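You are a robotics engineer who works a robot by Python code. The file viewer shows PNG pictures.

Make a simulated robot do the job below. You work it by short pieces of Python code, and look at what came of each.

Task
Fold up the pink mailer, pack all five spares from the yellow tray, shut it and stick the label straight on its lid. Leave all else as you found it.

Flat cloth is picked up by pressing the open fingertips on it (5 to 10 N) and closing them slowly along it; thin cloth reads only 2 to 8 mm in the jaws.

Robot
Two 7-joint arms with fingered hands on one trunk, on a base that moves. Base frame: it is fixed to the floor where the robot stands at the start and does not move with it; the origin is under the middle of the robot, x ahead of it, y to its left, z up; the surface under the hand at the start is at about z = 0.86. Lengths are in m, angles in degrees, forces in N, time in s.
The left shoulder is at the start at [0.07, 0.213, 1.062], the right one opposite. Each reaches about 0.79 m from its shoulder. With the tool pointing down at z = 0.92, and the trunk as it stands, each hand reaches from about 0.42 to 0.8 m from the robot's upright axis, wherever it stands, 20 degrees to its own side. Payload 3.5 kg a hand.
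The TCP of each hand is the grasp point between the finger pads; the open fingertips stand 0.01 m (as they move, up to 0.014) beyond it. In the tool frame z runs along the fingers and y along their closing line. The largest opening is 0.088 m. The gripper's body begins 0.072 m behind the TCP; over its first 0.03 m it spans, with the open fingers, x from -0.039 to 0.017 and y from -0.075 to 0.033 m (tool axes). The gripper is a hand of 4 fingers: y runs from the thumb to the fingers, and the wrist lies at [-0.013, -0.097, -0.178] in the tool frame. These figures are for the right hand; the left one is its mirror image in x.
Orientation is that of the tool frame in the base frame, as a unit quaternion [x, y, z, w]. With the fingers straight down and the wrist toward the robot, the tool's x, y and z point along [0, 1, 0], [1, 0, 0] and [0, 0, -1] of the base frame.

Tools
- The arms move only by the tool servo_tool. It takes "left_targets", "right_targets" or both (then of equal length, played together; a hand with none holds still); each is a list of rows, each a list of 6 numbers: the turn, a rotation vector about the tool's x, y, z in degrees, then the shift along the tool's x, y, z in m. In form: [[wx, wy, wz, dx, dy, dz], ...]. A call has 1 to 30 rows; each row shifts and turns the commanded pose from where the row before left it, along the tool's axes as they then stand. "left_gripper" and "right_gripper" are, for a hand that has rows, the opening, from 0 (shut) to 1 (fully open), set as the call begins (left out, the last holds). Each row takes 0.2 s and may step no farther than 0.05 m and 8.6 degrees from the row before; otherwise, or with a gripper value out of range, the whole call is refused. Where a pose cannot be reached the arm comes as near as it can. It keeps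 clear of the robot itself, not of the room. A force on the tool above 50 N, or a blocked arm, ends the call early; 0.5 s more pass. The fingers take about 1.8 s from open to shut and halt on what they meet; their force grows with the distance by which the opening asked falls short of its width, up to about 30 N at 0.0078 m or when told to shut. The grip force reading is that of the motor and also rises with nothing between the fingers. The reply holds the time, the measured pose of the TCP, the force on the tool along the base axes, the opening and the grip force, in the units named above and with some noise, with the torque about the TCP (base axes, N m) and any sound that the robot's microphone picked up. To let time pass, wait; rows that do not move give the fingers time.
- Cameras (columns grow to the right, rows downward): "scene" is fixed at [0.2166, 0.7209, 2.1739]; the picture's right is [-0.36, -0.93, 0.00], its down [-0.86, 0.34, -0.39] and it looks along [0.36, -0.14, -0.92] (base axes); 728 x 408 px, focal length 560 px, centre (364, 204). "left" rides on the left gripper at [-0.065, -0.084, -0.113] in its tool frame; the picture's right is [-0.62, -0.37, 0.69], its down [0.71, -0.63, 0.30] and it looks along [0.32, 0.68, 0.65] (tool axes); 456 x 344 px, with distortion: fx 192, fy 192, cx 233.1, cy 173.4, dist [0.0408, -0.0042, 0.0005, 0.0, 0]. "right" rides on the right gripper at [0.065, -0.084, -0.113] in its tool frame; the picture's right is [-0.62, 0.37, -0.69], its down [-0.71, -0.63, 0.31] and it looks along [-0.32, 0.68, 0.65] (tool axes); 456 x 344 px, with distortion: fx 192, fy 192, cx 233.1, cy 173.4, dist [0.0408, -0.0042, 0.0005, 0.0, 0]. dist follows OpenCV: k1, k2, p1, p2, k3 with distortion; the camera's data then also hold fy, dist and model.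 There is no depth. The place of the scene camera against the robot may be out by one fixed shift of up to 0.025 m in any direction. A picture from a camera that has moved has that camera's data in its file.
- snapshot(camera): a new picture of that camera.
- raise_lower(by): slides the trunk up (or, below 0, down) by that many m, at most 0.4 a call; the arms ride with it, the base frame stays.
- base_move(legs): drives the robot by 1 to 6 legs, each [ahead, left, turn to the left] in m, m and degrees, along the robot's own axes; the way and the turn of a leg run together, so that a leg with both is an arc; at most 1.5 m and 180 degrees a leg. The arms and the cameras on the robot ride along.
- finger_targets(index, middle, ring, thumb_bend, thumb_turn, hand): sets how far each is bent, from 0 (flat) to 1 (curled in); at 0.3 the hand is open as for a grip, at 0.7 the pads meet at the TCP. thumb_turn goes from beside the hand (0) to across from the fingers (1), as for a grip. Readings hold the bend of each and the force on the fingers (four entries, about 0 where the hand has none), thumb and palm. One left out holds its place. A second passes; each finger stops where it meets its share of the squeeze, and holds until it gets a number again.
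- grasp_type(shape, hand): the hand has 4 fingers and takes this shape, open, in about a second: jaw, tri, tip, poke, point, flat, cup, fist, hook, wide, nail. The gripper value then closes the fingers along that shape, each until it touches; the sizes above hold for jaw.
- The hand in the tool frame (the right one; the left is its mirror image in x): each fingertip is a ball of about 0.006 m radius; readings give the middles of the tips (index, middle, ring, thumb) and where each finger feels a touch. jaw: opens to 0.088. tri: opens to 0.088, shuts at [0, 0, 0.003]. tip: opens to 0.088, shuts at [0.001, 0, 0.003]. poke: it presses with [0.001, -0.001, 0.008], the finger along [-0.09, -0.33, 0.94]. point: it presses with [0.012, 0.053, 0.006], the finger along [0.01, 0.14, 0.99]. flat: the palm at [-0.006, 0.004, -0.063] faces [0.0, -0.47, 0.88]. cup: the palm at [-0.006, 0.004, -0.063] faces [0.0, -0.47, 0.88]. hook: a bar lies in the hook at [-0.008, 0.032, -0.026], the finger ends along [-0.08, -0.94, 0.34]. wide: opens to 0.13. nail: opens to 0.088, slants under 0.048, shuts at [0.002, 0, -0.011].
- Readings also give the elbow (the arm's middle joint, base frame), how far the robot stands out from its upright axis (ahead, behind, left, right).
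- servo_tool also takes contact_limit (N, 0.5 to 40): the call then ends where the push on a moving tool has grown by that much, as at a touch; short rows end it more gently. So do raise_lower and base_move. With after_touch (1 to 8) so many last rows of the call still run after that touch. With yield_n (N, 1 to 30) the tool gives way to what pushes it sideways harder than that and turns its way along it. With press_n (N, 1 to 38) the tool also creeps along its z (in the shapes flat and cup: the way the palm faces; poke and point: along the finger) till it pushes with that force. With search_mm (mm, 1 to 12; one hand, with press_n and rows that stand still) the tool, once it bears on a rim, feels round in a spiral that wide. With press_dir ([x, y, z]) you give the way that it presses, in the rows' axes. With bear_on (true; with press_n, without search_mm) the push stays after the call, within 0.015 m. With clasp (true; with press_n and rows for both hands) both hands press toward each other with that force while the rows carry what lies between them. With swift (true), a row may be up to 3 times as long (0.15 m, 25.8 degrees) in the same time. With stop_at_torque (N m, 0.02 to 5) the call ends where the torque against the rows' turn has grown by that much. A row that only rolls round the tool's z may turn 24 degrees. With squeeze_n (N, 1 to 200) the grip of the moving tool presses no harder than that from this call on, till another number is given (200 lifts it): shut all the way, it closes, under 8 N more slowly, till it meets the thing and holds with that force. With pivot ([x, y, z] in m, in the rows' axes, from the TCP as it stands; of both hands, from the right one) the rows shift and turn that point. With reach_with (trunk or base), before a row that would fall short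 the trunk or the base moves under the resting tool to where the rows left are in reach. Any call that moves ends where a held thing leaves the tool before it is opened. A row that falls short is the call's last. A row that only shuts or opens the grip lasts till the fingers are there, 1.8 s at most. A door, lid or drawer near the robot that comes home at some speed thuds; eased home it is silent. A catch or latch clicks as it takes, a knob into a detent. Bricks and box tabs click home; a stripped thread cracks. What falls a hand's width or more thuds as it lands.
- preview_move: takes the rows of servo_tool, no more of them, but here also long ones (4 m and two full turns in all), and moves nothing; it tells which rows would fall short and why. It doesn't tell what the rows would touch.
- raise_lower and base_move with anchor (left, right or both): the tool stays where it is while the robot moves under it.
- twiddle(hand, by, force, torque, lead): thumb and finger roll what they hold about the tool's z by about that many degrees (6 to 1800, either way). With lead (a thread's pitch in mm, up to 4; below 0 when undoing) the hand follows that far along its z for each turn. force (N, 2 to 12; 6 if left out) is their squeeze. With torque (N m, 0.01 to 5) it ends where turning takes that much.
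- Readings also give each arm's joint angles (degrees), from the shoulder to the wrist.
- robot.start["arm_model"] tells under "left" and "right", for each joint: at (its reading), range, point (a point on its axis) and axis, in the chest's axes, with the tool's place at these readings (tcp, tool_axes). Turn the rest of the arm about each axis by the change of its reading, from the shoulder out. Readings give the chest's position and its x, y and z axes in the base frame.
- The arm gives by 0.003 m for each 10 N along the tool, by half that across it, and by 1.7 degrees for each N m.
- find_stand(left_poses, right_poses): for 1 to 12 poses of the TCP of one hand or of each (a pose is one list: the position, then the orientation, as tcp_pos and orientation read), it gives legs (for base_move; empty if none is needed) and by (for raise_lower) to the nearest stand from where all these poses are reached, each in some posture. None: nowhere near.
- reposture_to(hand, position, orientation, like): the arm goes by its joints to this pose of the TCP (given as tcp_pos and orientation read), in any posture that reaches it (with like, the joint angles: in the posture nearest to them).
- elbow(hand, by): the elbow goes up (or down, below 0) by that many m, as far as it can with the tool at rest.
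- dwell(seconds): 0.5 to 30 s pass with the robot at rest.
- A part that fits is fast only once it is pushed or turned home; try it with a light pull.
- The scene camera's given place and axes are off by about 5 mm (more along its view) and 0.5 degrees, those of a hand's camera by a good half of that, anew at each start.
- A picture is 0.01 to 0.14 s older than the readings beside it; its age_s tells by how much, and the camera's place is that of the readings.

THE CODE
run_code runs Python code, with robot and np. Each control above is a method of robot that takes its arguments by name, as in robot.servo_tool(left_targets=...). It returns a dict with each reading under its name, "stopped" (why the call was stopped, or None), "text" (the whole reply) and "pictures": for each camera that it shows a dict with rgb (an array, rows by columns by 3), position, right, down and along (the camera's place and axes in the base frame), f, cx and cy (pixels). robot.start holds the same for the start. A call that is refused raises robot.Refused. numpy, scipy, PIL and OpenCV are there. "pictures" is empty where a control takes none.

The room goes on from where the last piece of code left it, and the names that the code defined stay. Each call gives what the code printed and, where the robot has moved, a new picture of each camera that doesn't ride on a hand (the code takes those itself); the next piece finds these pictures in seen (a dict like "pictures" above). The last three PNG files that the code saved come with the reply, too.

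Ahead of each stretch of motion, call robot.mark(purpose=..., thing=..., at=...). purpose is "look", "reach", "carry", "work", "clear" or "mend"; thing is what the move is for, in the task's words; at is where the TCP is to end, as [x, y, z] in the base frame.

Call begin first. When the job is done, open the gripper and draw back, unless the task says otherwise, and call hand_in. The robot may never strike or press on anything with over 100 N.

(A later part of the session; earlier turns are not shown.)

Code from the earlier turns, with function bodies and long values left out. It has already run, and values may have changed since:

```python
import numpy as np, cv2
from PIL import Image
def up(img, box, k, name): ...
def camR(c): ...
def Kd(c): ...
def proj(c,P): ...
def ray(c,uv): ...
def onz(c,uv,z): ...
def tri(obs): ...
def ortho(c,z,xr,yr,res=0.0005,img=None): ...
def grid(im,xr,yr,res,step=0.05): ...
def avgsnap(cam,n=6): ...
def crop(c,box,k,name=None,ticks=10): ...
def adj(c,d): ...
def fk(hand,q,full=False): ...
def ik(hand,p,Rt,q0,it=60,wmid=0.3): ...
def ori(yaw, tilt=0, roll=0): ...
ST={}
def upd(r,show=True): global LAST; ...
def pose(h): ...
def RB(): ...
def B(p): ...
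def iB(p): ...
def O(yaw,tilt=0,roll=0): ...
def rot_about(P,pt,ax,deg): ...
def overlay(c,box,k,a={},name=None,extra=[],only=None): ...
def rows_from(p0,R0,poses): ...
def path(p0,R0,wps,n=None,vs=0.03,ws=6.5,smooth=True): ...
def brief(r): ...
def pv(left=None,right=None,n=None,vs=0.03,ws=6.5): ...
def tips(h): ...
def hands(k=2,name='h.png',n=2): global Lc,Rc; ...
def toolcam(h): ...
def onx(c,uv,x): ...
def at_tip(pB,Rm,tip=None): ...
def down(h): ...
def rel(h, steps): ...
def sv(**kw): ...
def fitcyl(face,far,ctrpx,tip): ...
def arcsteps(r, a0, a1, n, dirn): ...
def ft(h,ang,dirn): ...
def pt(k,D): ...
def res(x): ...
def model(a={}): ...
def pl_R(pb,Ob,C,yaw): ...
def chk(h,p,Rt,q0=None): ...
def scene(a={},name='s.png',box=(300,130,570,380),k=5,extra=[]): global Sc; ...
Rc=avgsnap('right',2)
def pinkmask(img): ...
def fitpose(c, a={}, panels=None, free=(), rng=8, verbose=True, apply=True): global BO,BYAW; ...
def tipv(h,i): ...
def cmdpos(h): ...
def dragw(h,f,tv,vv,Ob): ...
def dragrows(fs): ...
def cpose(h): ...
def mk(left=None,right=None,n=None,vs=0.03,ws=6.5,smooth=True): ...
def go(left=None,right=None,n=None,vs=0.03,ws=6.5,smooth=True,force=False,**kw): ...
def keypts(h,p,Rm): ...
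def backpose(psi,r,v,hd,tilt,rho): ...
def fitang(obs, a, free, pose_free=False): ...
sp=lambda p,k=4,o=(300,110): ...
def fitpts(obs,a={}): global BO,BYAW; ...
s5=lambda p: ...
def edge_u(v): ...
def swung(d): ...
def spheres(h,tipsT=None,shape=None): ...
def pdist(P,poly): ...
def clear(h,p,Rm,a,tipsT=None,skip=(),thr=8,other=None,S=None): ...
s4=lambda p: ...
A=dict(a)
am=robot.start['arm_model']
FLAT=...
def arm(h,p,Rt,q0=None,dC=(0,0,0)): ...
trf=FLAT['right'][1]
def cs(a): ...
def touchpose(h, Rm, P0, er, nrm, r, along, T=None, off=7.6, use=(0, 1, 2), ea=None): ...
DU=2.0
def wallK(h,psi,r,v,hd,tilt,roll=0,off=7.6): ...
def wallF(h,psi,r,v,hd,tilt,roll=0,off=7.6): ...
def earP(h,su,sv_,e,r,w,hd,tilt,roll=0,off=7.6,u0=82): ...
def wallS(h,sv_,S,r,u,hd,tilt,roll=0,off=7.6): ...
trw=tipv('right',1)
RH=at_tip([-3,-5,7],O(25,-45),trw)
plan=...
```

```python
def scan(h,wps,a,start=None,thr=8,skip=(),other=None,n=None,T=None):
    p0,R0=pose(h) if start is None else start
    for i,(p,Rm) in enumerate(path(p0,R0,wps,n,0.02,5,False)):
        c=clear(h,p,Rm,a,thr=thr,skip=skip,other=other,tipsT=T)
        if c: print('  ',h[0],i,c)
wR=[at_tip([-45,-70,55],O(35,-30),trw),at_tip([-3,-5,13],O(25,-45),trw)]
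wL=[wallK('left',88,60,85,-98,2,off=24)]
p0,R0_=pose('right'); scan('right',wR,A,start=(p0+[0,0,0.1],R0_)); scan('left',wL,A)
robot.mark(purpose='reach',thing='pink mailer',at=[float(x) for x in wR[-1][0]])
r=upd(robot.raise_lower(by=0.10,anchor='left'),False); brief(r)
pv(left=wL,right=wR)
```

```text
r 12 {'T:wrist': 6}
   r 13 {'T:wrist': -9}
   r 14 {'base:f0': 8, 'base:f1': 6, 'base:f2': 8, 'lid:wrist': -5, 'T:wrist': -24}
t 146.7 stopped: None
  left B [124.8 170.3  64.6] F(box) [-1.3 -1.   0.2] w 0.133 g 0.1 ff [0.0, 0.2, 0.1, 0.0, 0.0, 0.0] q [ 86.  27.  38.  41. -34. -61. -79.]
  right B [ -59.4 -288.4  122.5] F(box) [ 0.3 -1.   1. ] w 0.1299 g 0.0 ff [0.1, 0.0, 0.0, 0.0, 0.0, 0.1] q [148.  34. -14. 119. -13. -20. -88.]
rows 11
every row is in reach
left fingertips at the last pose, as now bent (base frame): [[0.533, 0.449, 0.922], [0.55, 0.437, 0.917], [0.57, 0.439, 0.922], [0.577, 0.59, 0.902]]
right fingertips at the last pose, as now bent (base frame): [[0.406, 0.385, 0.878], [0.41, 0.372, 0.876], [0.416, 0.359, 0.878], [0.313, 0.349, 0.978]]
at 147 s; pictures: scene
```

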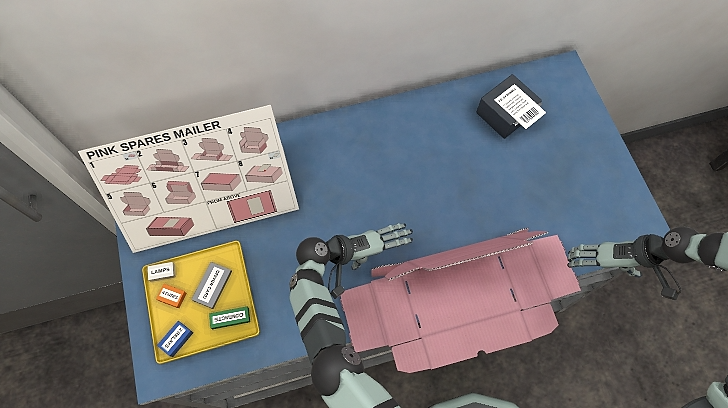

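```python
robot.mark(purpose='reach',thing='pink mailer base and back wall',at=[float(x) for x in wR[-1][0]])
go(left=wL,right=wR,n=12)
print(np.round(tips('right')),np.round(tips('left')))
if ST['stopped'] is None:
    robot.mark(purpose='work',thing='pink mailer base (hold it down)',at=[float(x) for x in wR[-1][0]-[0,0,0.008]])
    sv(right_targets=[[0]*6]*3,press_n=20,press_dir=down('right'),bear_on=True)
    print(np.round(tips('right')))
scene(A); hands()
```

```text
t 150.2 stopped: None
  left B [130.5 165.4  35.6] F(box) [-0.1 -0.5 -0.2] w 0.133 g 0.1 ff [0.0, 0.0, 0.0, 0.0, 0.0, 0.0] q [ 82.  13.  30.  22. -26. -74. -88.]
  right B [-60.6 -22.   53.2] F(box) [ 0.4  0.2 -0.2] w 0.1299 g 0.0 ff [0.0, 0.0, 0.0, 0.0, 0.0, 0.0] q [119. -15.  27.  89.  21. -36.  -8.]
  > left joints allow a turn about the tool's z of: [0.0, -140.0]
  > right joints allow a turn about the tool's z of: [10.0, -80.0]
[[ -9.   8.  13.]
 [ -3.  -5.  11.]
 [  3. -18.  13.]
 [-96. -39. 112.]] [[109.  86.  59.]
 [128.  77.  53.]
 [147.  81.  59.]
 [138. 231.  40.]]
t 151.3 stopped: None
  left B [128.6 164.6  35.2] F(box) [-0.4  0.4  0.6] w 0.133 g 0.1 ff [0.0, 0.1, 0.1, 0.0, 0.0, 0.0] q [ 82.  13.  30.  22. -25. -74. -88.]
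  right B [-57.6 -21.8  45.3] F(box) [-1.2 -0.7 17.3] w 0.1292 g 0.0 ff [9.5, 8.1, 0.1, 0.1, 0.0, 0.0] q [118. -15.  27.  88.  21. -34.  -8.]
  > right joints allow a turn about the tool's z of: [10.0, -80.0]
[[ -8.   7.   7.]
 [ -4.  -6.   7.]
 [  7. -17.   7.]
 [-95. -39. 103.]]
at 151 s; pictures: scene, s.png, h.png
```

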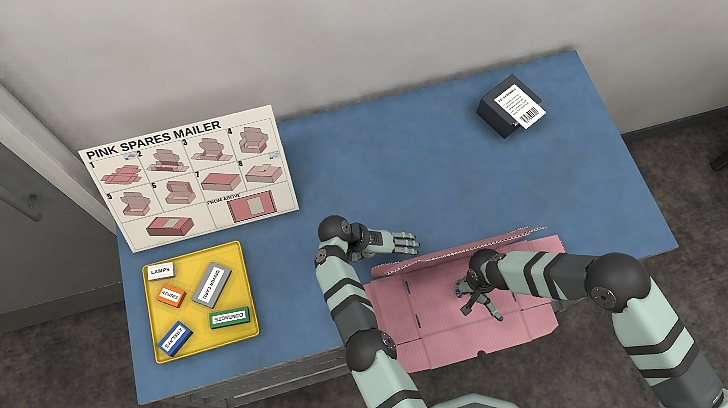

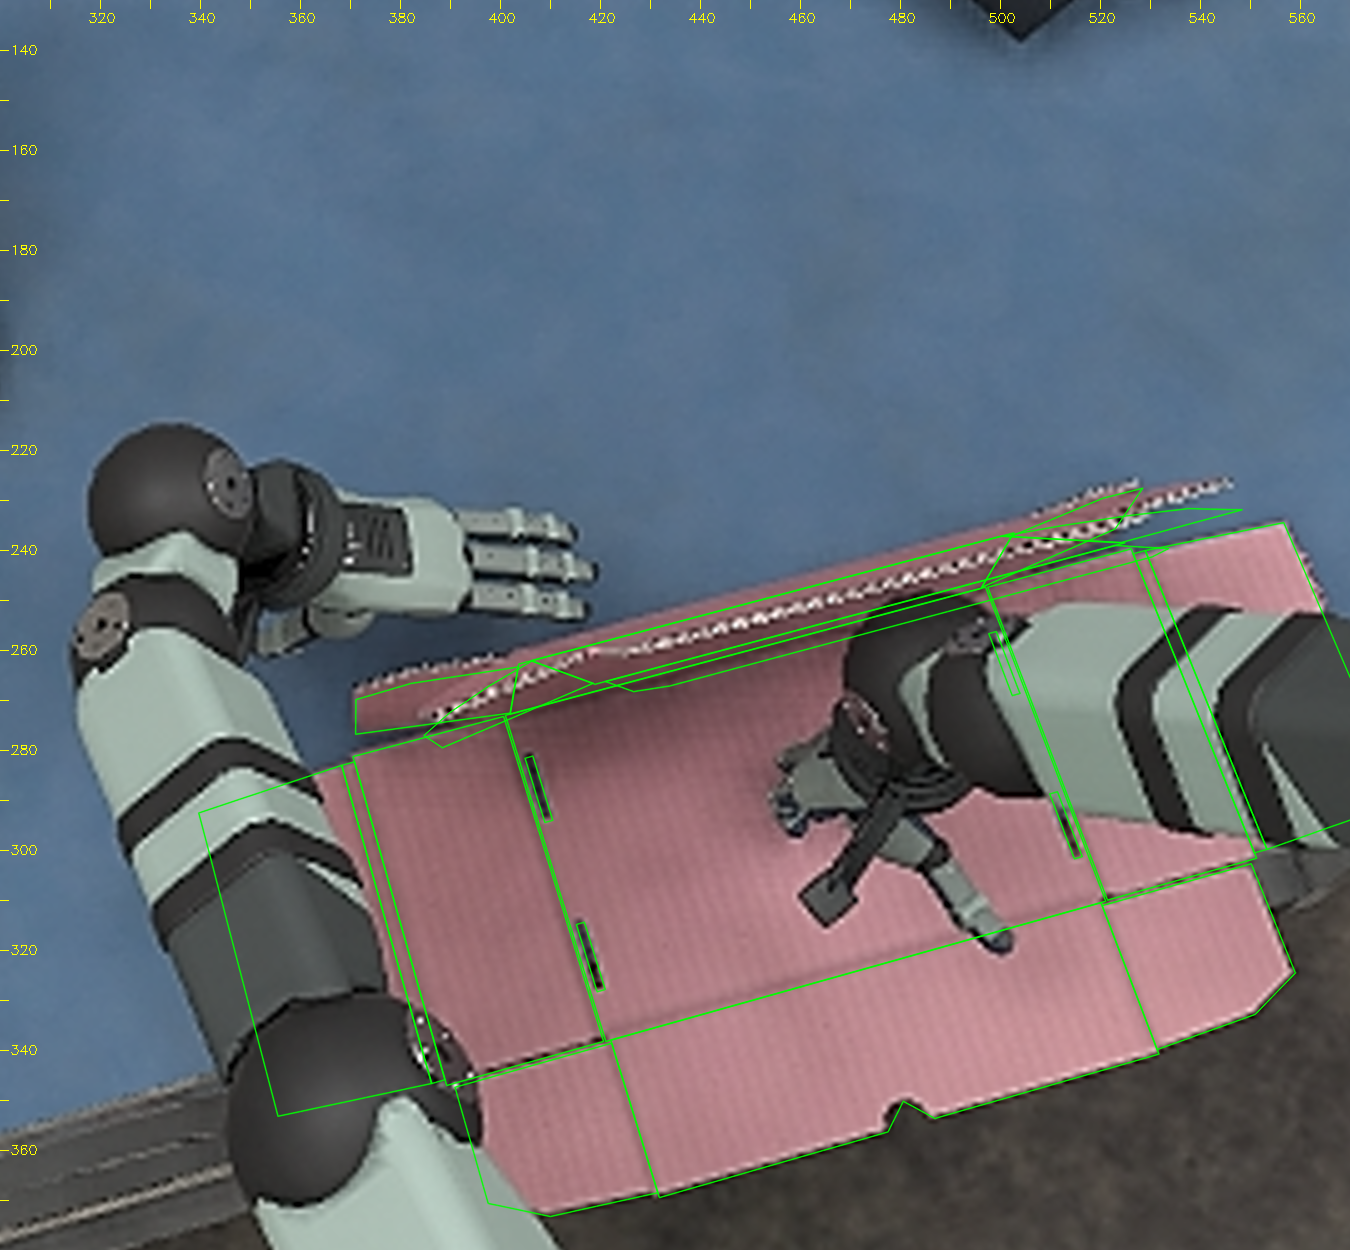

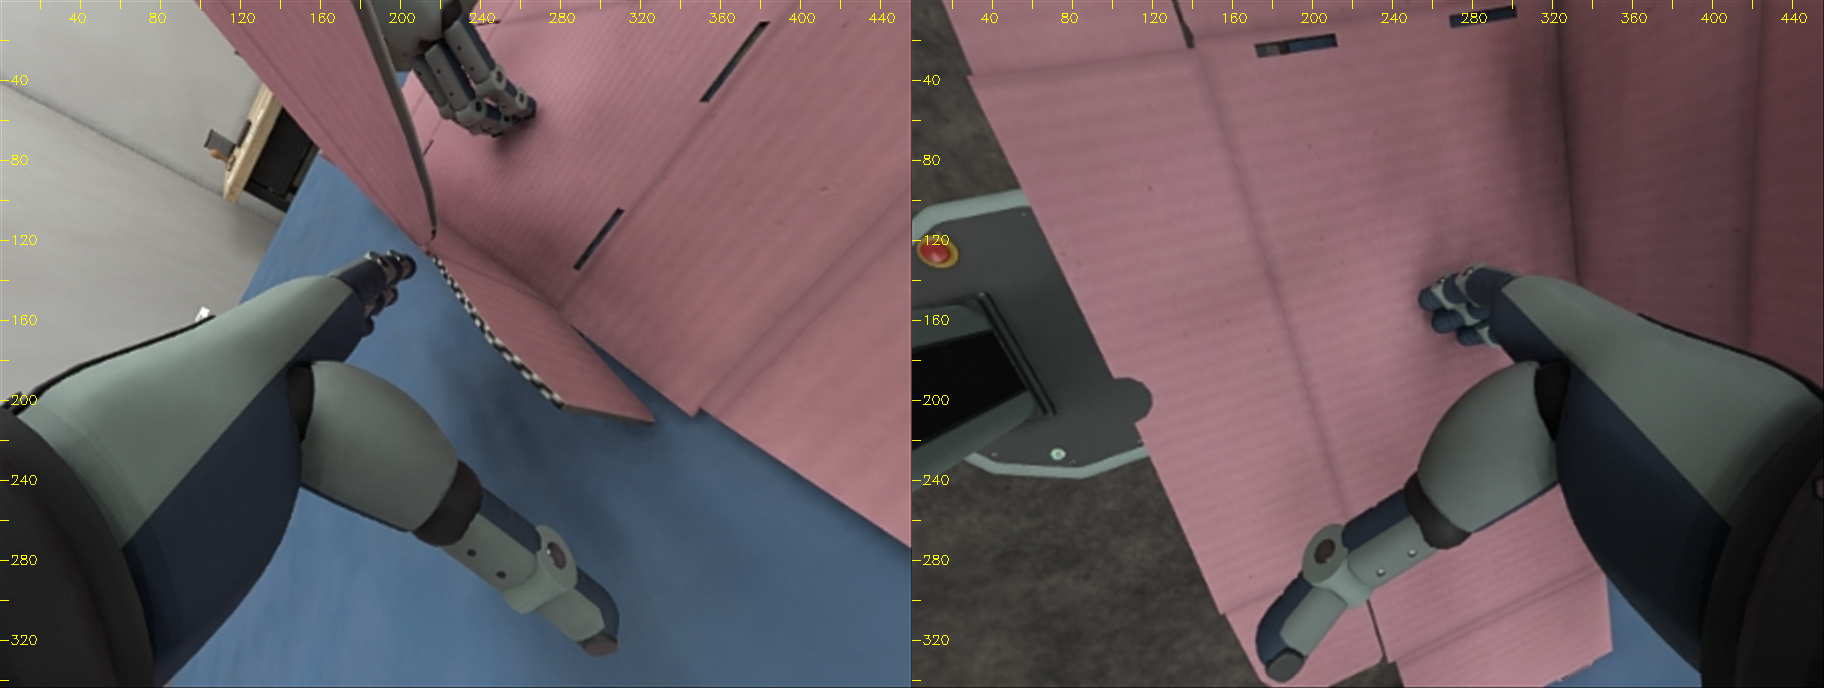

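```python
wL=[wallK('left',psi,58,85,-98,2) for psi in (86,100,115,132)]
robot.mark(purpose='work',thing='pink mailer back wall (bend the lid back)',at=[float(x) for x in wL[-1][0]])
go(left=wL,n=8,contact_limit=16)
print(np.round(tips('left')),np.round(tips('right')))
a=dict(A,K=130,lid=-40)
scene(a); hands()
Image.fromarray(np.hstack([overlay(Lc,(0,0,456,344),2,a),overlay(Rc,(0,0,456,344),2,a)])).save('h.png')
```

```text
t 154.2 stopped: None
  left B [ 72.5 164.   27. ] F(box) [ 6.5 -0.5  1.1] w 0.133 g 2.8 ff [6.5, 0.0, 0.1, 0.1, 0.0, 0.0] q [ 98.  16.   7.  57. -43. -48. -80.]
  right B [-59.3 -21.9  46.3] F(box) [-5.1 -1.3 21.6] w 0.1288 g 0.1 ff [0.0, 21.0, 0.1, 0.1, 0.0, 0.0] q [118. -15.  27.  89.  21. -34.  -8.]
  > left joints allow a turn about the tool's z of: [50.0, -150.0]
[[ 59.  84.  53.]
 [ 71.  76.  47.]
 [ 90.  80.  52.]
 [ 79. 230.  30.]] [[ -7.   8.   6.]
 [ -4.  -6.   7.]
 [  6. -17.   8.]
 [-97. -39. 104.]]
at 154 s; pictures: scene, s.png, h.png
```

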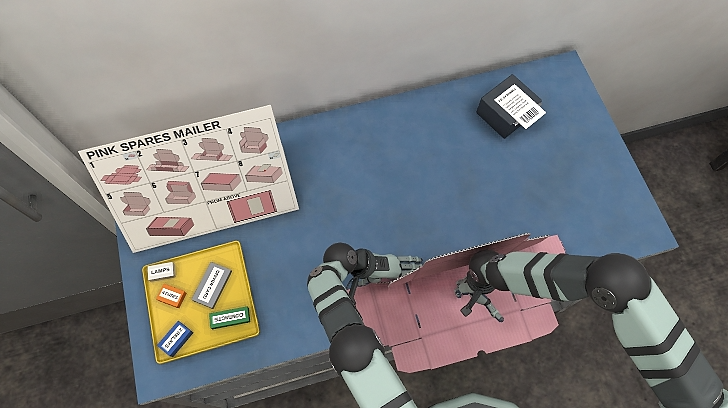

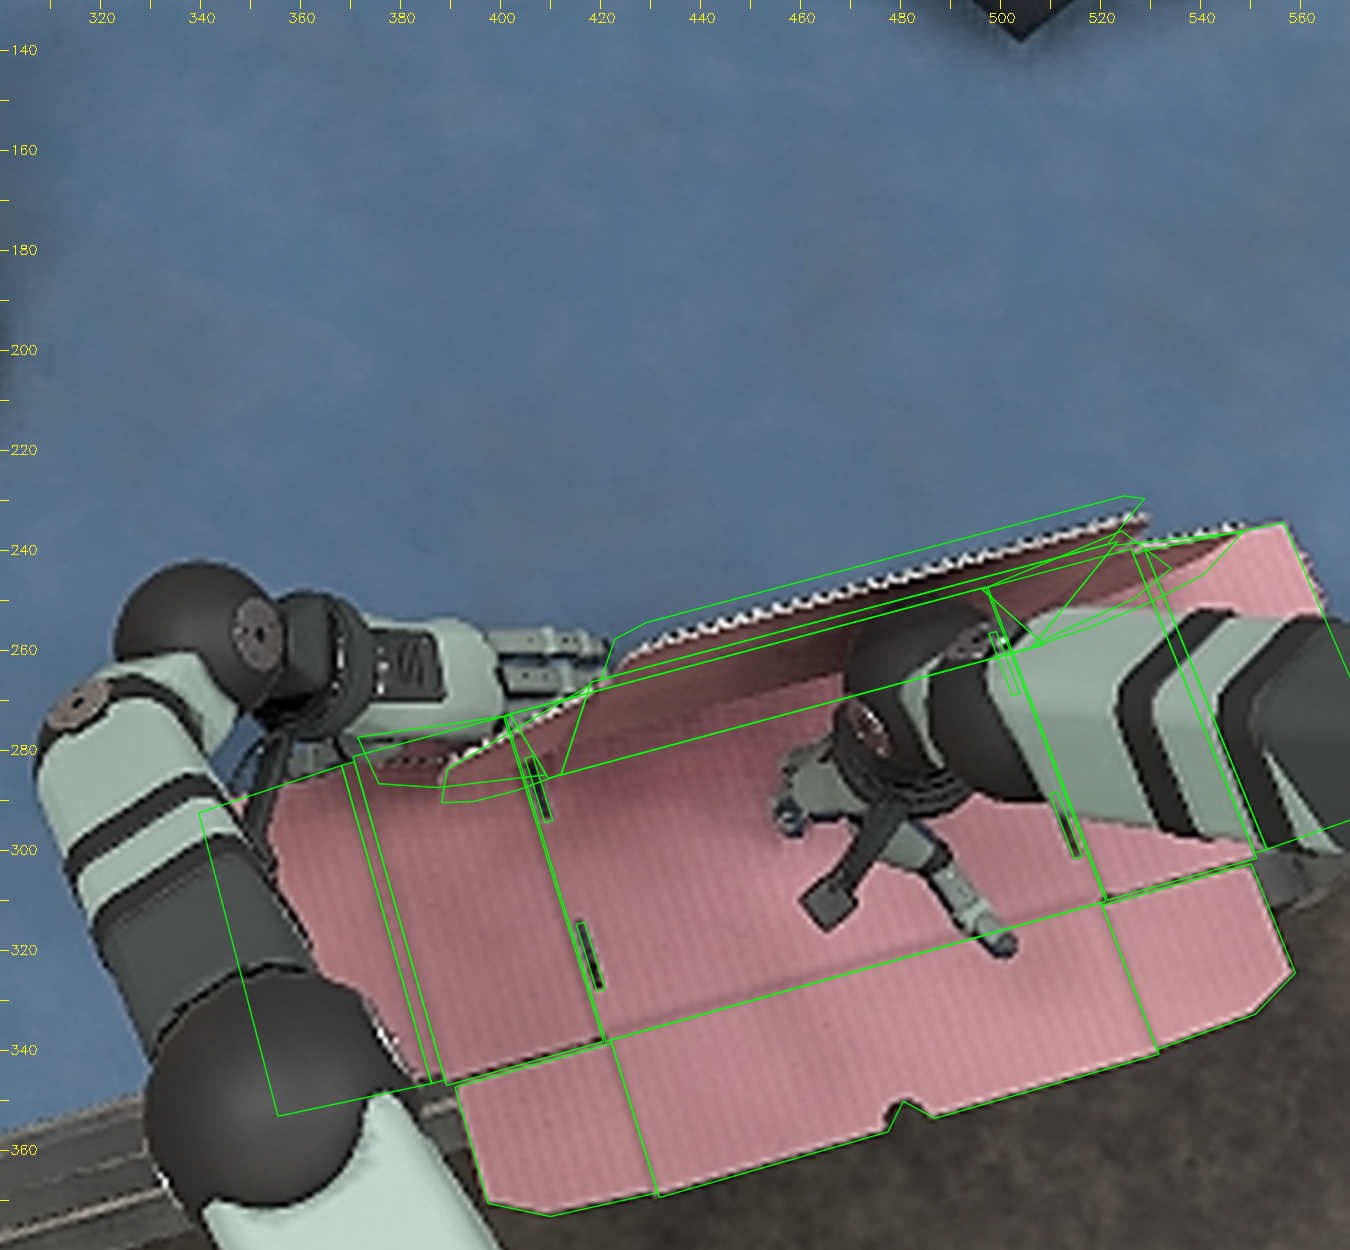

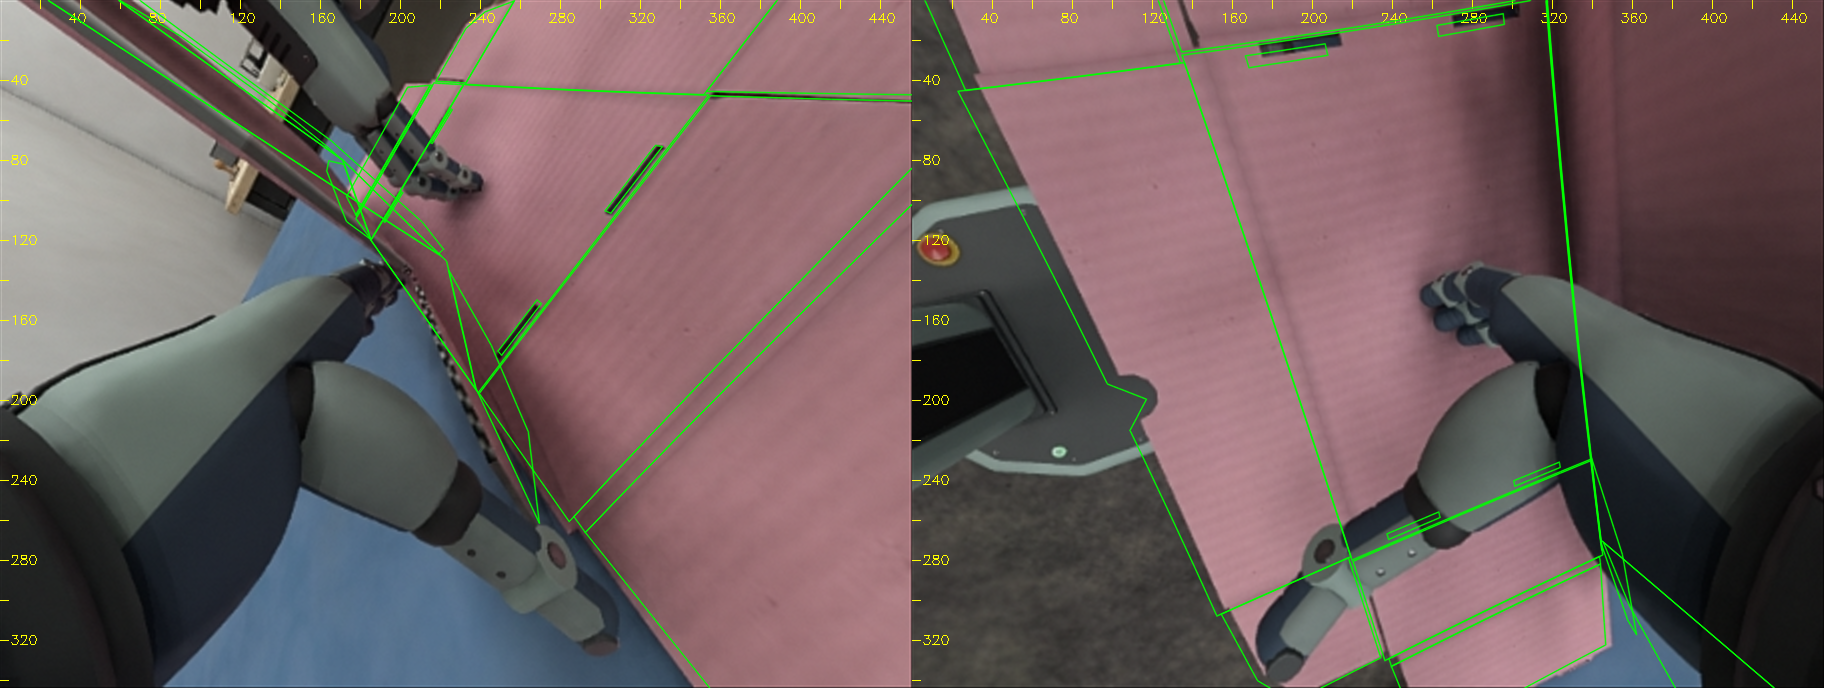

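```python
wL=[wallK('left',100,56,105,-98,2),wallK('left',80,50,125,-96,0,off=12),earP('left',1,1,-10,55,27,-92,-2,off=20)]
scan('left',wL,dict(A,K=80,lid=-12),thr=4)
robot.mark(purpose='reach',thing='pink mailer left rear ear',at=[float(x) for x in wL[-1][0]])
go(left=wL,n=8)
print(np.round(tips('left')),np.round(tips('right')))
a=dict(A,K=84,lid=-5)
scene(a); hands()
Image.fromarray(np.hstack([overlay(Lc,(0,0,456,344),2,a),overlay(Rc,(0,0,456,344),2,a)])).save('h.png')
```

```text
l 0 {'K:f1': -1, 'K:f2': 3, 'lid:f1': -1, 'lid:f2': 2, 'eKL:f1': 2, 'dL:f1': -5, 'dL:f2': 2, 'dL:palm': -8}
   l 1 {'K:f0': -2, 'K:f1': 0, 'lid:f1': 2, 'eKL:f0': -1, 'eKL:f1': 0, 'dL:f0': 1, 'dL:f1': 2, 'dL:palm': 1}
   l 2 {'K:f0': 3, 'eKL:f0': -1}
   l 3 {'eKL:f0': 2}
   l 4 {'eKL:f0': 3}
t 156.4 stopped: None
  left B [120.  255.1   9.9] F(box) [ 0.2 -0.1  0.4] w 0.133 g 0.2 ff [0.1, 0.0, 0.1, 0.0, 0.0, 0.0] q [ 78.  19.  31.  16. -22. -76. -95.]
  right B [-61.1 -22.   46.2] F(box) [-7.2 -2.  19.3] w 0.1292 g 0.1 ff [0.0, 19.4, 0.1, 0.0, 0.0, 0.0] q [118. -15.  27.  89.  21. -34.  -8.]
  > left joints allow a turn about the tool's z of: [0.0, 0.0]
[[106. 173.  28.]
 [125. 166.  22.]
 [143. 171.  28.]
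 [122. 321.  19.]] [[ -9.   8.   6.]
 [ -3.  -5.   6.]
 [  4. -18.   8.]
 [-98. -39. 104.]]
at 156 s; pictures: scene, s.png, h.png
```

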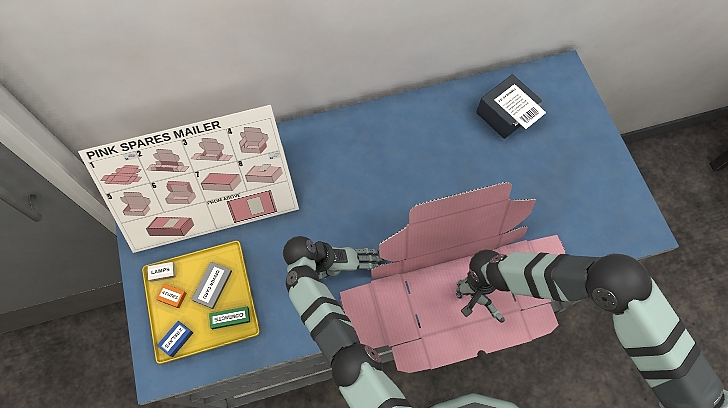

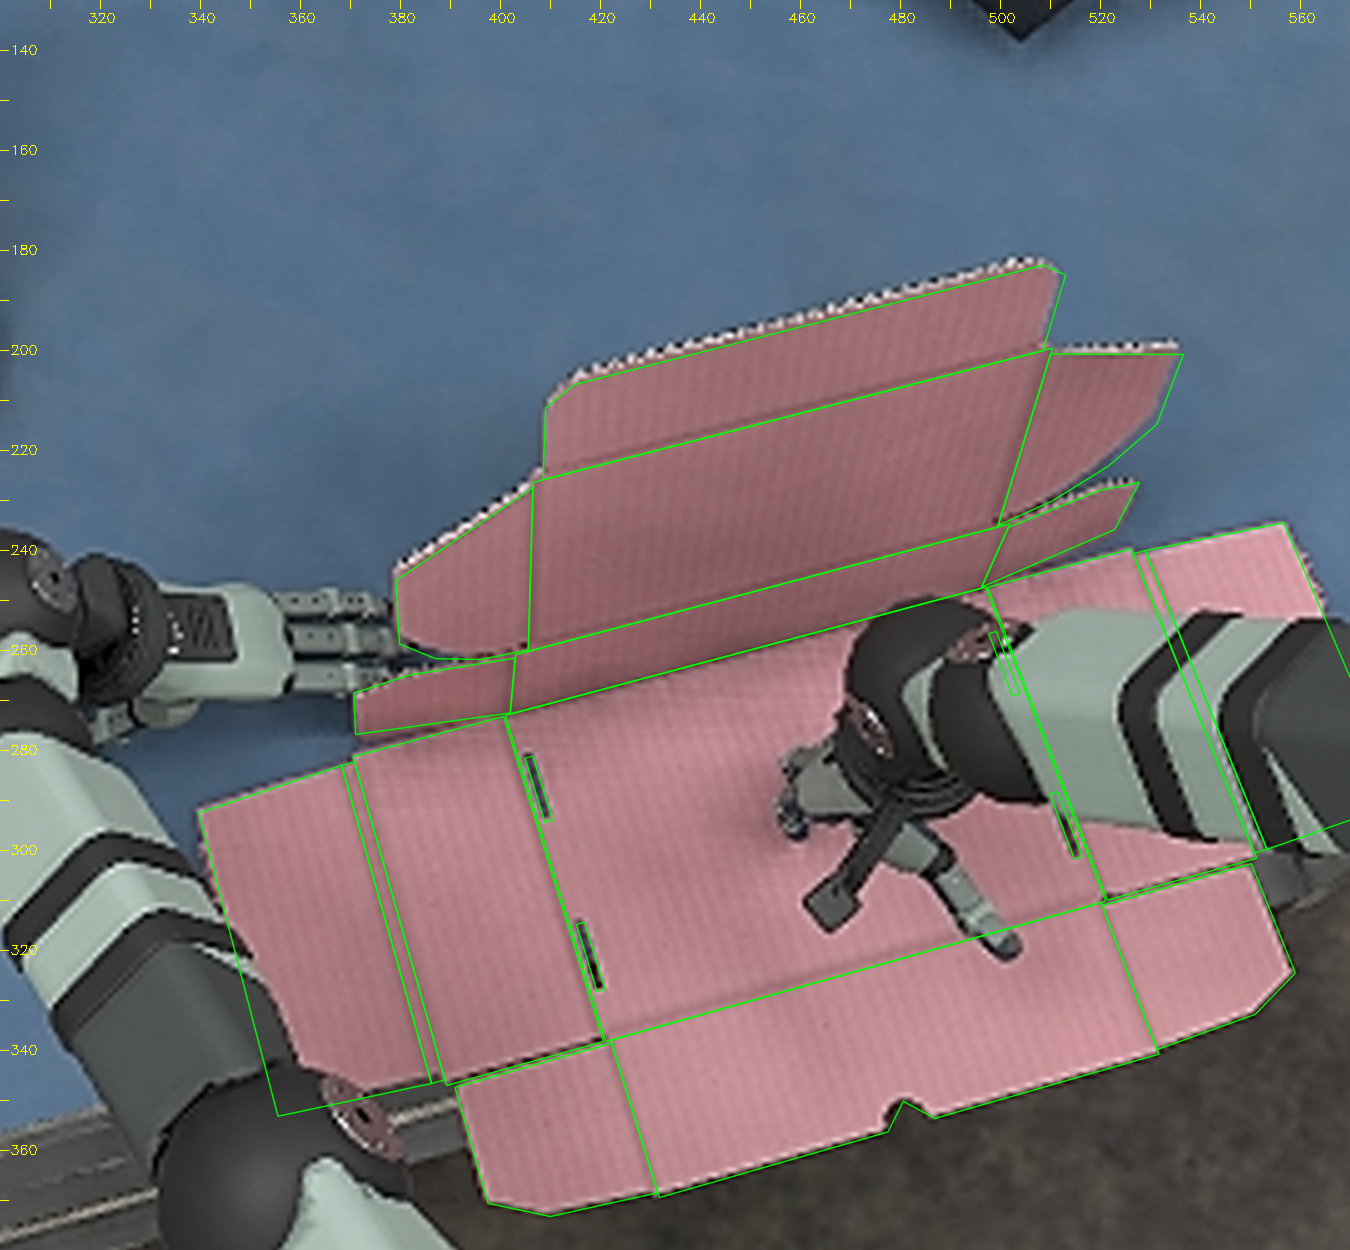

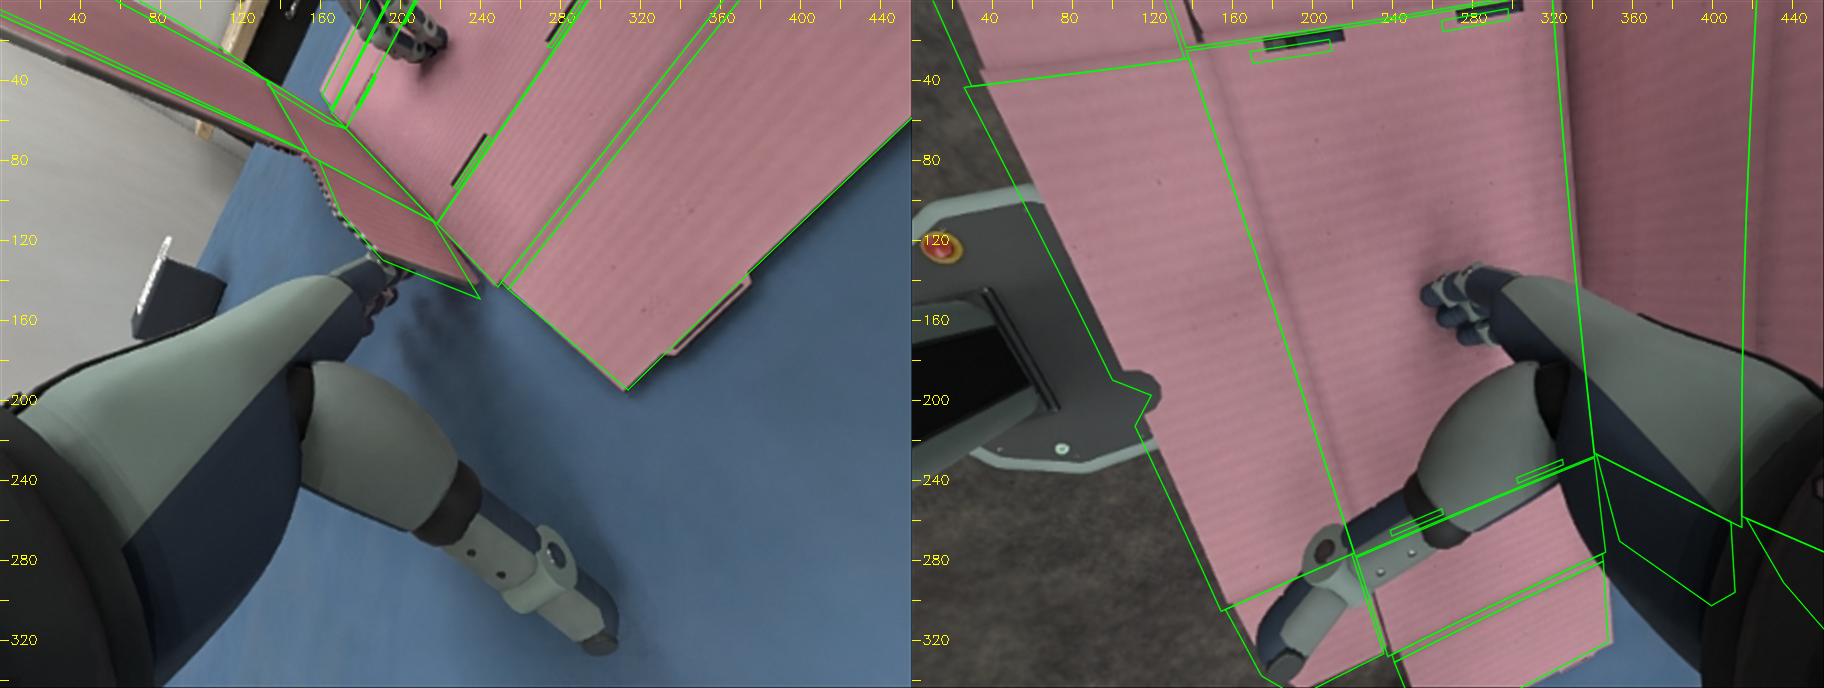

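```python
A.update(K=84,lid=-5)
wL=[earP('left',1,1,e,r_,26,hd,-2) for e,r_,hd in ((0,52,-92),(25,52,-91),(50,52,-89),(75,48,-87),(95,46,-85),(118,50,-82),(140,52,-80))]
for (p,Rm),e in zip(wL,(0,25,50,75,95,118,140)): print(e,clear('left',p,Rm,dict(A,K=88,eKL=e),other=('right',)+pose('right'),thr=7))
robot.mark(purpose='work',thing='pink mailer left rear ear',at=[float(x) for x in wL[-1][0]])
go(left=wL,n=14,contact_limit=9)
print(np.round(tips('left')),np.round(tips('right')))
a=dict(A,eKL=135)
scene(a); hands()
Image.fromarray(np.hstack([overlay(Lc,(0,0,456,344),2,a),overlay(Rc,(0,0,456,344),2,a)])).save('h.png')
```

```text
0 {'eKL:f0': 2}
25 {'eKL:f0': 2}
50 {'eKL:f0': 2}
75 {'eKL:f0': 1, 'eKL:f1': 2}
95 {'eKL:f0': 6, 'eKL:f1': 0, 'eKL:f2': 6}
118 {'eKL:f1': 0, 'eKL:f2': 0}
140 {'eKL:f1': 6, 'eKL:f2': -1}
t 164.4 stopped: None
  left B [  3.8 166.8   7.8] F(box) [-0.8  1.2  0.5] w 0.1328 g 0.6 ff [0.1, 0.0, 0.7, 0.0, 0.0, 0.0] q [111.  12.  -4.  91. -37. -18. -82.]
  right B [-60.6 -21.7  46.3] F(box) [-6.6 -1.3 19.5] w 0.1292 g 0.0 ff [0.0, 19.3, 0.1, 0.0, 0.0, 0.1] q [118. -15.  27.  88.  21. -34.  -8.]
  > left joints allow a turn about the tool's z of: [140.0, -110.0]
[[  8.  85.  26.]
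 [ 28.  81.  20.]
 [ 44.  90.  25.]
 [ -9. 231.  17.]] [[ -9.   8.   6.]
 [ -3.  -4.   6.]
 [  4. -17.   8.]
 [-98. -39. 104.]]
at 165 s; pictures: scene, s.png, h.png
```

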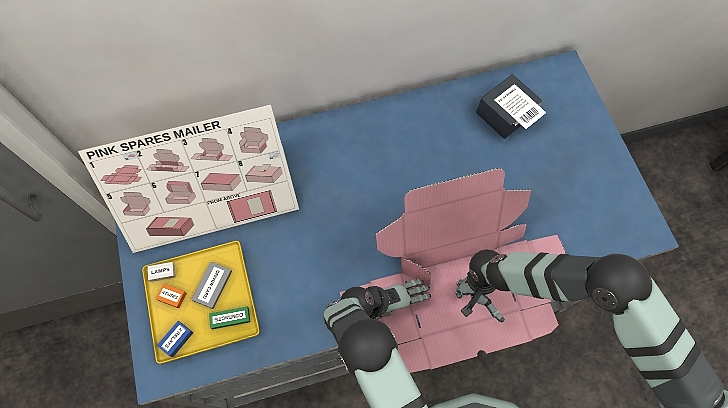

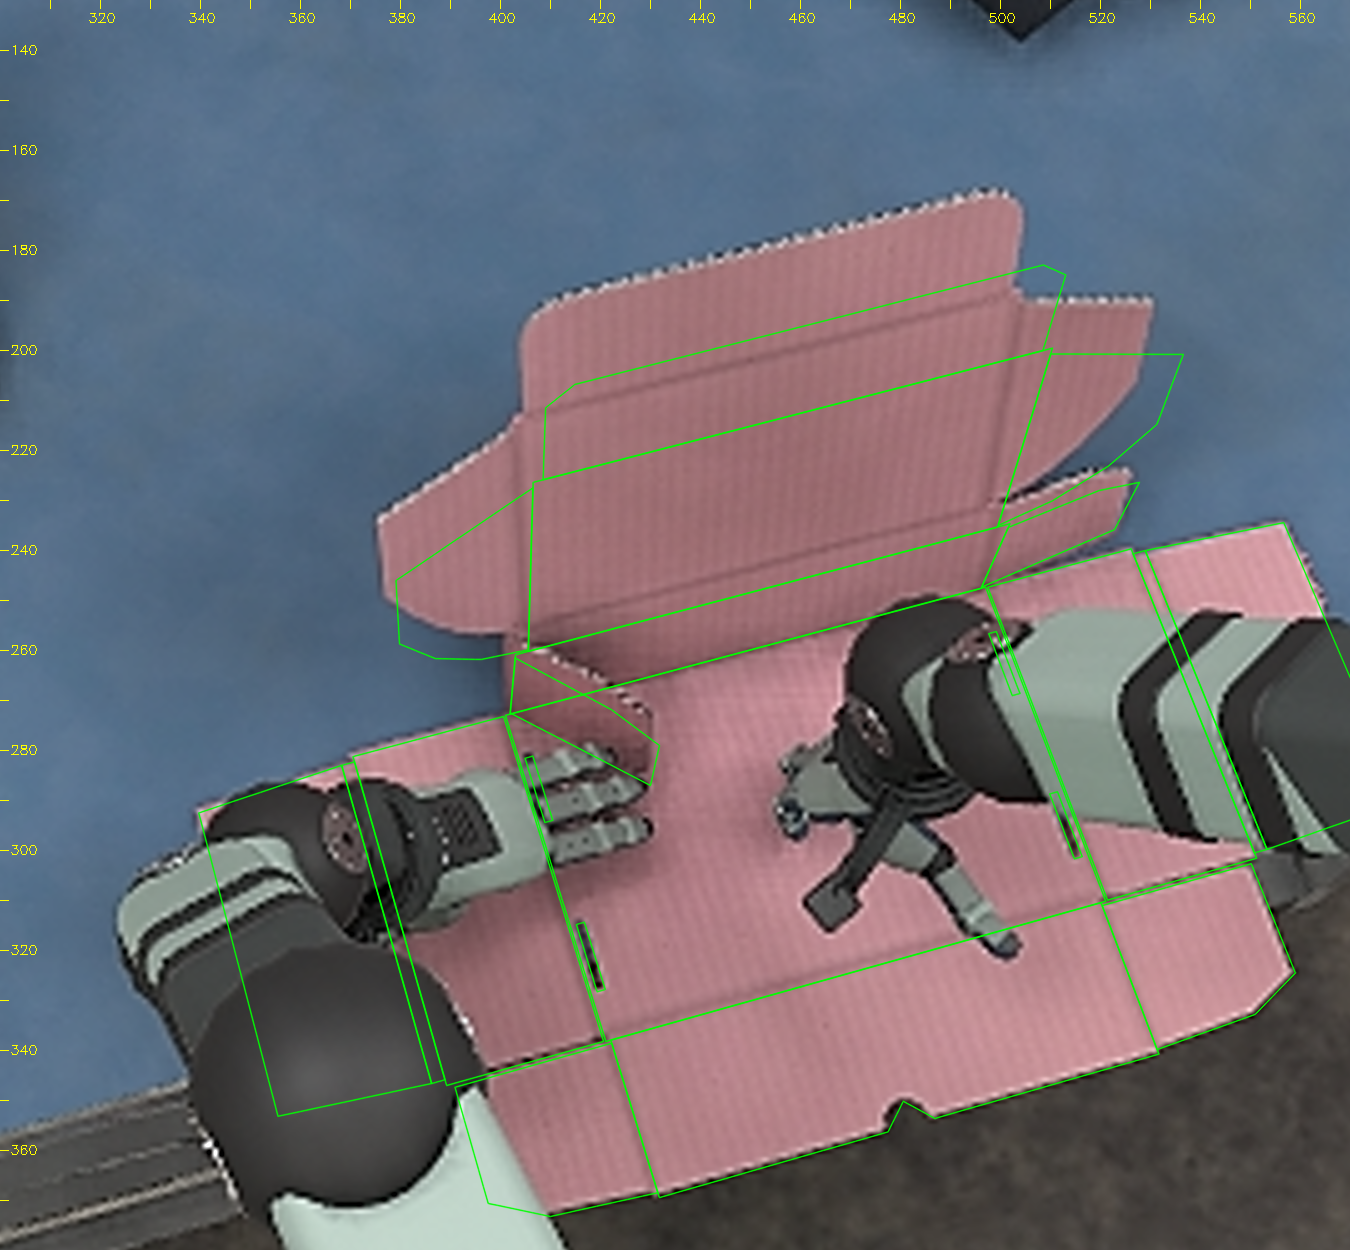

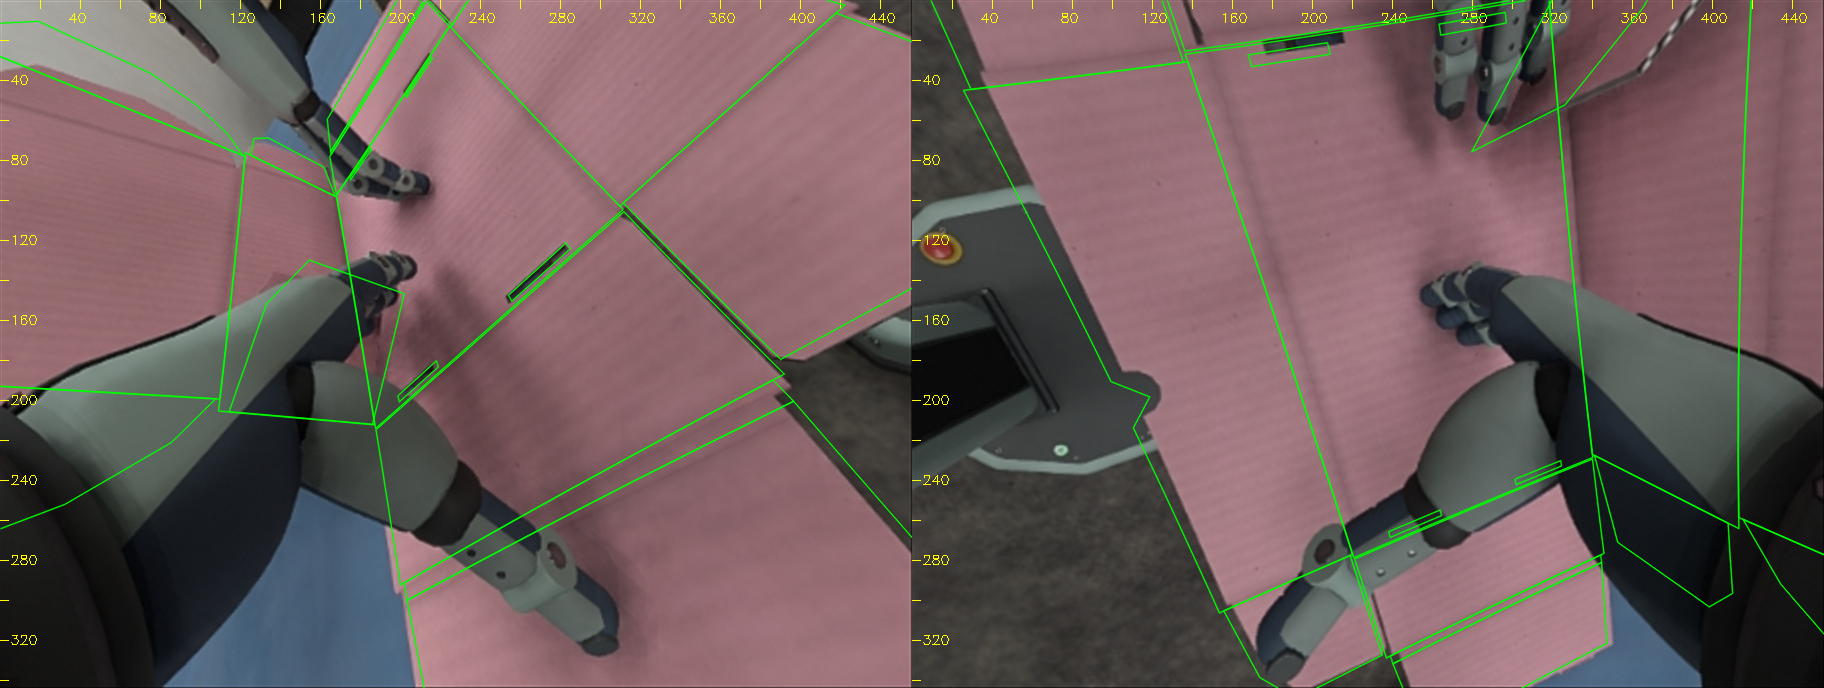

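```python
A.update(eKL=78)
tr_=tipv('left',2)
F0=wallF('left',0,55,65,-45,34,off=13)
def shift(P,d): return (P[0]+RB()@np.array(d,float)/1000,P[1])
print(iB(F0[0]+F0[1]@tr_))
wL=[at_tip([10,118,30],O(-80,-2),tr_),at_tip([-40,125,36],O(-75,0),tr_),at_tip([-120,105,40],O(-60,10),tr_),at_tip([-172,85,18],O(-50,27),tr_),at_tip([-172,78,-14],O(-45,34),tr_)]
scan('left',wL,A,thr=7,other=('right',)+pose('right'))
q=None
for p,Rm in wL+[F0]:
    q,e,er,mg,P=arm('left',p,Rm,q0=q); print(np.round(q),'err %.3f mg %.0f'%(e,mg),'elb',np.round(P[3]),'wr',np.round(P[5]))
pv(left=wL+[F0])
FP=[(10,55,65,-45,32),(30,55,60,-48,30),(55,55,55,-54,26),(80,55,52,-60,20),(105,55,55,-64,14),(125,55,60,-68,9),(143,55,65,-70,5)]
for psi,r_,v,hd,tl_ in FP:
    p,Rm=wallF('left',psi,r_,v,hd,tl_); q,e,er,mg,P=arm('left',p,Rm,q0=q); print(psi,np.round(q),'err %.3f mg %.0f'%(e,mg),'wr',np.round(P[5]),clear('left',p,Rm,dict(A,F=psi),other=('right',)+pose('right'),thr=7))
```

```text
[-122.8005   79.3309  -13.3238]
   l 0 {'eKL:f1': 0, 'eKL:f2': -5}
   l 1 {'eKL:f2': -4}
[114.  17.  -7.  99. -36. -17. -89.] err 0.000 mg 40 elb [-140.  296.  458.] wr [-34. 286. 194.]
[118.  21. -11. 114. -37.  -7. -96.] err 0.000 mg 30 elb [-154.  317.  472.] wr [-100.  294.  194.]
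[ 107.   38.   -9.  135.  -46.   15. -119.] err 0.000 mg 9 elb [-184.  394.  410.] wr [-234.  274.  164.]
[  55.   58.   27.  127.  -59.    7. -149.] err 0.000 mg 17 elb [-290.  450.  254.] wr [-331.  253.   77.]
[  31.   54.   50.  113.  -62.   -0. -148.] err 0.000 mg 22 elb [-330.  430.  195.] wr [-349.  235.   17.]
[  38.   54.   52.  111.  -56.    2. -141.] err 0.000 mg 28 elb [-308.  430.  206.] wr [-300.  237.   18.]
rows 14
every row is in reach
left fingertips at the last pose, as now bent (base frame): [[0.272, 0.447, 0.85], [0.293, 0.452, 0.851], [0.301, 0.47, 0.851], [0.207, 0.541, 0.756]]
10 [  40.   55.   49.  117.  -56.    6. -145.] err 0.000 mg 27 wr [-306.  230.   40.] {'F:f0': 4, 'F:f1': -3, 'F:f2': -3}
30 [  48.   57.   45.  123.  -51.    9. -145.] err 0.000 mg 21 wr [-296.  228.   67.] {'F:f1': 3, 'F:f2': 0}
55 [  65.   60.   37.  129.  -39.   12. -139.] err 0.000 mg 15 wr [-263.  234.  104.] {'F:f2': -1}
80 [  85.   60.   32.  130.  -22.   13. -126.] err 0.000 mg 14 wr [-219.  238.  140.] {'F:f2': -1}
105 [  98.   56.   30.  128.  -10.   10. -115.] err 0.000 mg 16 wr [-178.  239.  165.] {'F:f2': -1}
125 [ 104.   51.   29.  123.   -4.    5. -109.] err 0.000 mg 21 wr [-142.  242.  178.] {'F:f2': -1}
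143 [ 107.   47.   27.  119.   -1.    1. -105.] err 0.000 mg 25 wr [-117.  242.  182.] {'F:f1': 5, 'F:f2': -1}
at 165 s; pictures: scene
```

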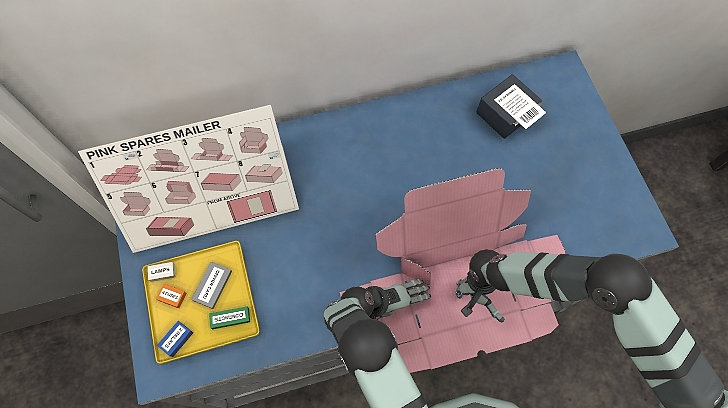

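```python
F0=at_tip([-131,76,-14],O(-45,34),tr_)
wL=[at_tip([10,122,30],O(-80,-2),tr_),at_tip([-40,128,36],O(-76,0),tr_),at_tip([-120,110,38],O(-63,11),tr_),at_tip([-174,85,16],O(-51,27),tr_),at_tip([-174,78,-15],O(-45,34),tr_),F0]
robot.mark(purpose='reach',thing='pink mailer front wall',at=[float(x) for x in F0[0]])
go(left=wL,n=19)
print(np.round(tips('left')),np.round(tips('right')))
a=dict(A)
scene(a); hands()
Image.fromarray(np.hstack([overlay(Lc,(0,0,456,344),2,a),overlay(Rc,(0,0,456,344),2,a)])).save('h.png')
```

```text
t 169.0 stopped: None
  left B [-190.8   95.5  -74.9] F(box) [-0.1  0.9 -0.9] w 0.1329 g 0.4 ff [0.0, 0.1, 0.9, 0.0, 0.0, 0.1] q [  46.   47.   35.  110.  -69.    7. -140.]
  right B [-60.7 -21.7  46.5] F(box) [-7.1 -2.7 19.2] w 0.1292 g 0.0 ff [0.0, 19.4, 0.0, 0.0, 0.1, 0.0] q [118. -15.  27.  88.  21. -34.  -8.]
  > left joints allow a turn about the tool's z of: [120.0, -120.0]
[[-159.   50.  -12.]
 [-139.   57.  -13.]
 [-131.   75.  -13.]
 [-233.  136. -106.]] [[ -9.   8.   6.]
 [ -3.  -5.   6.]
 [  4. -17.   8.]
 [-98. -39. 104.]]
at 169 s; pictures: scene, s.png, h.png
```

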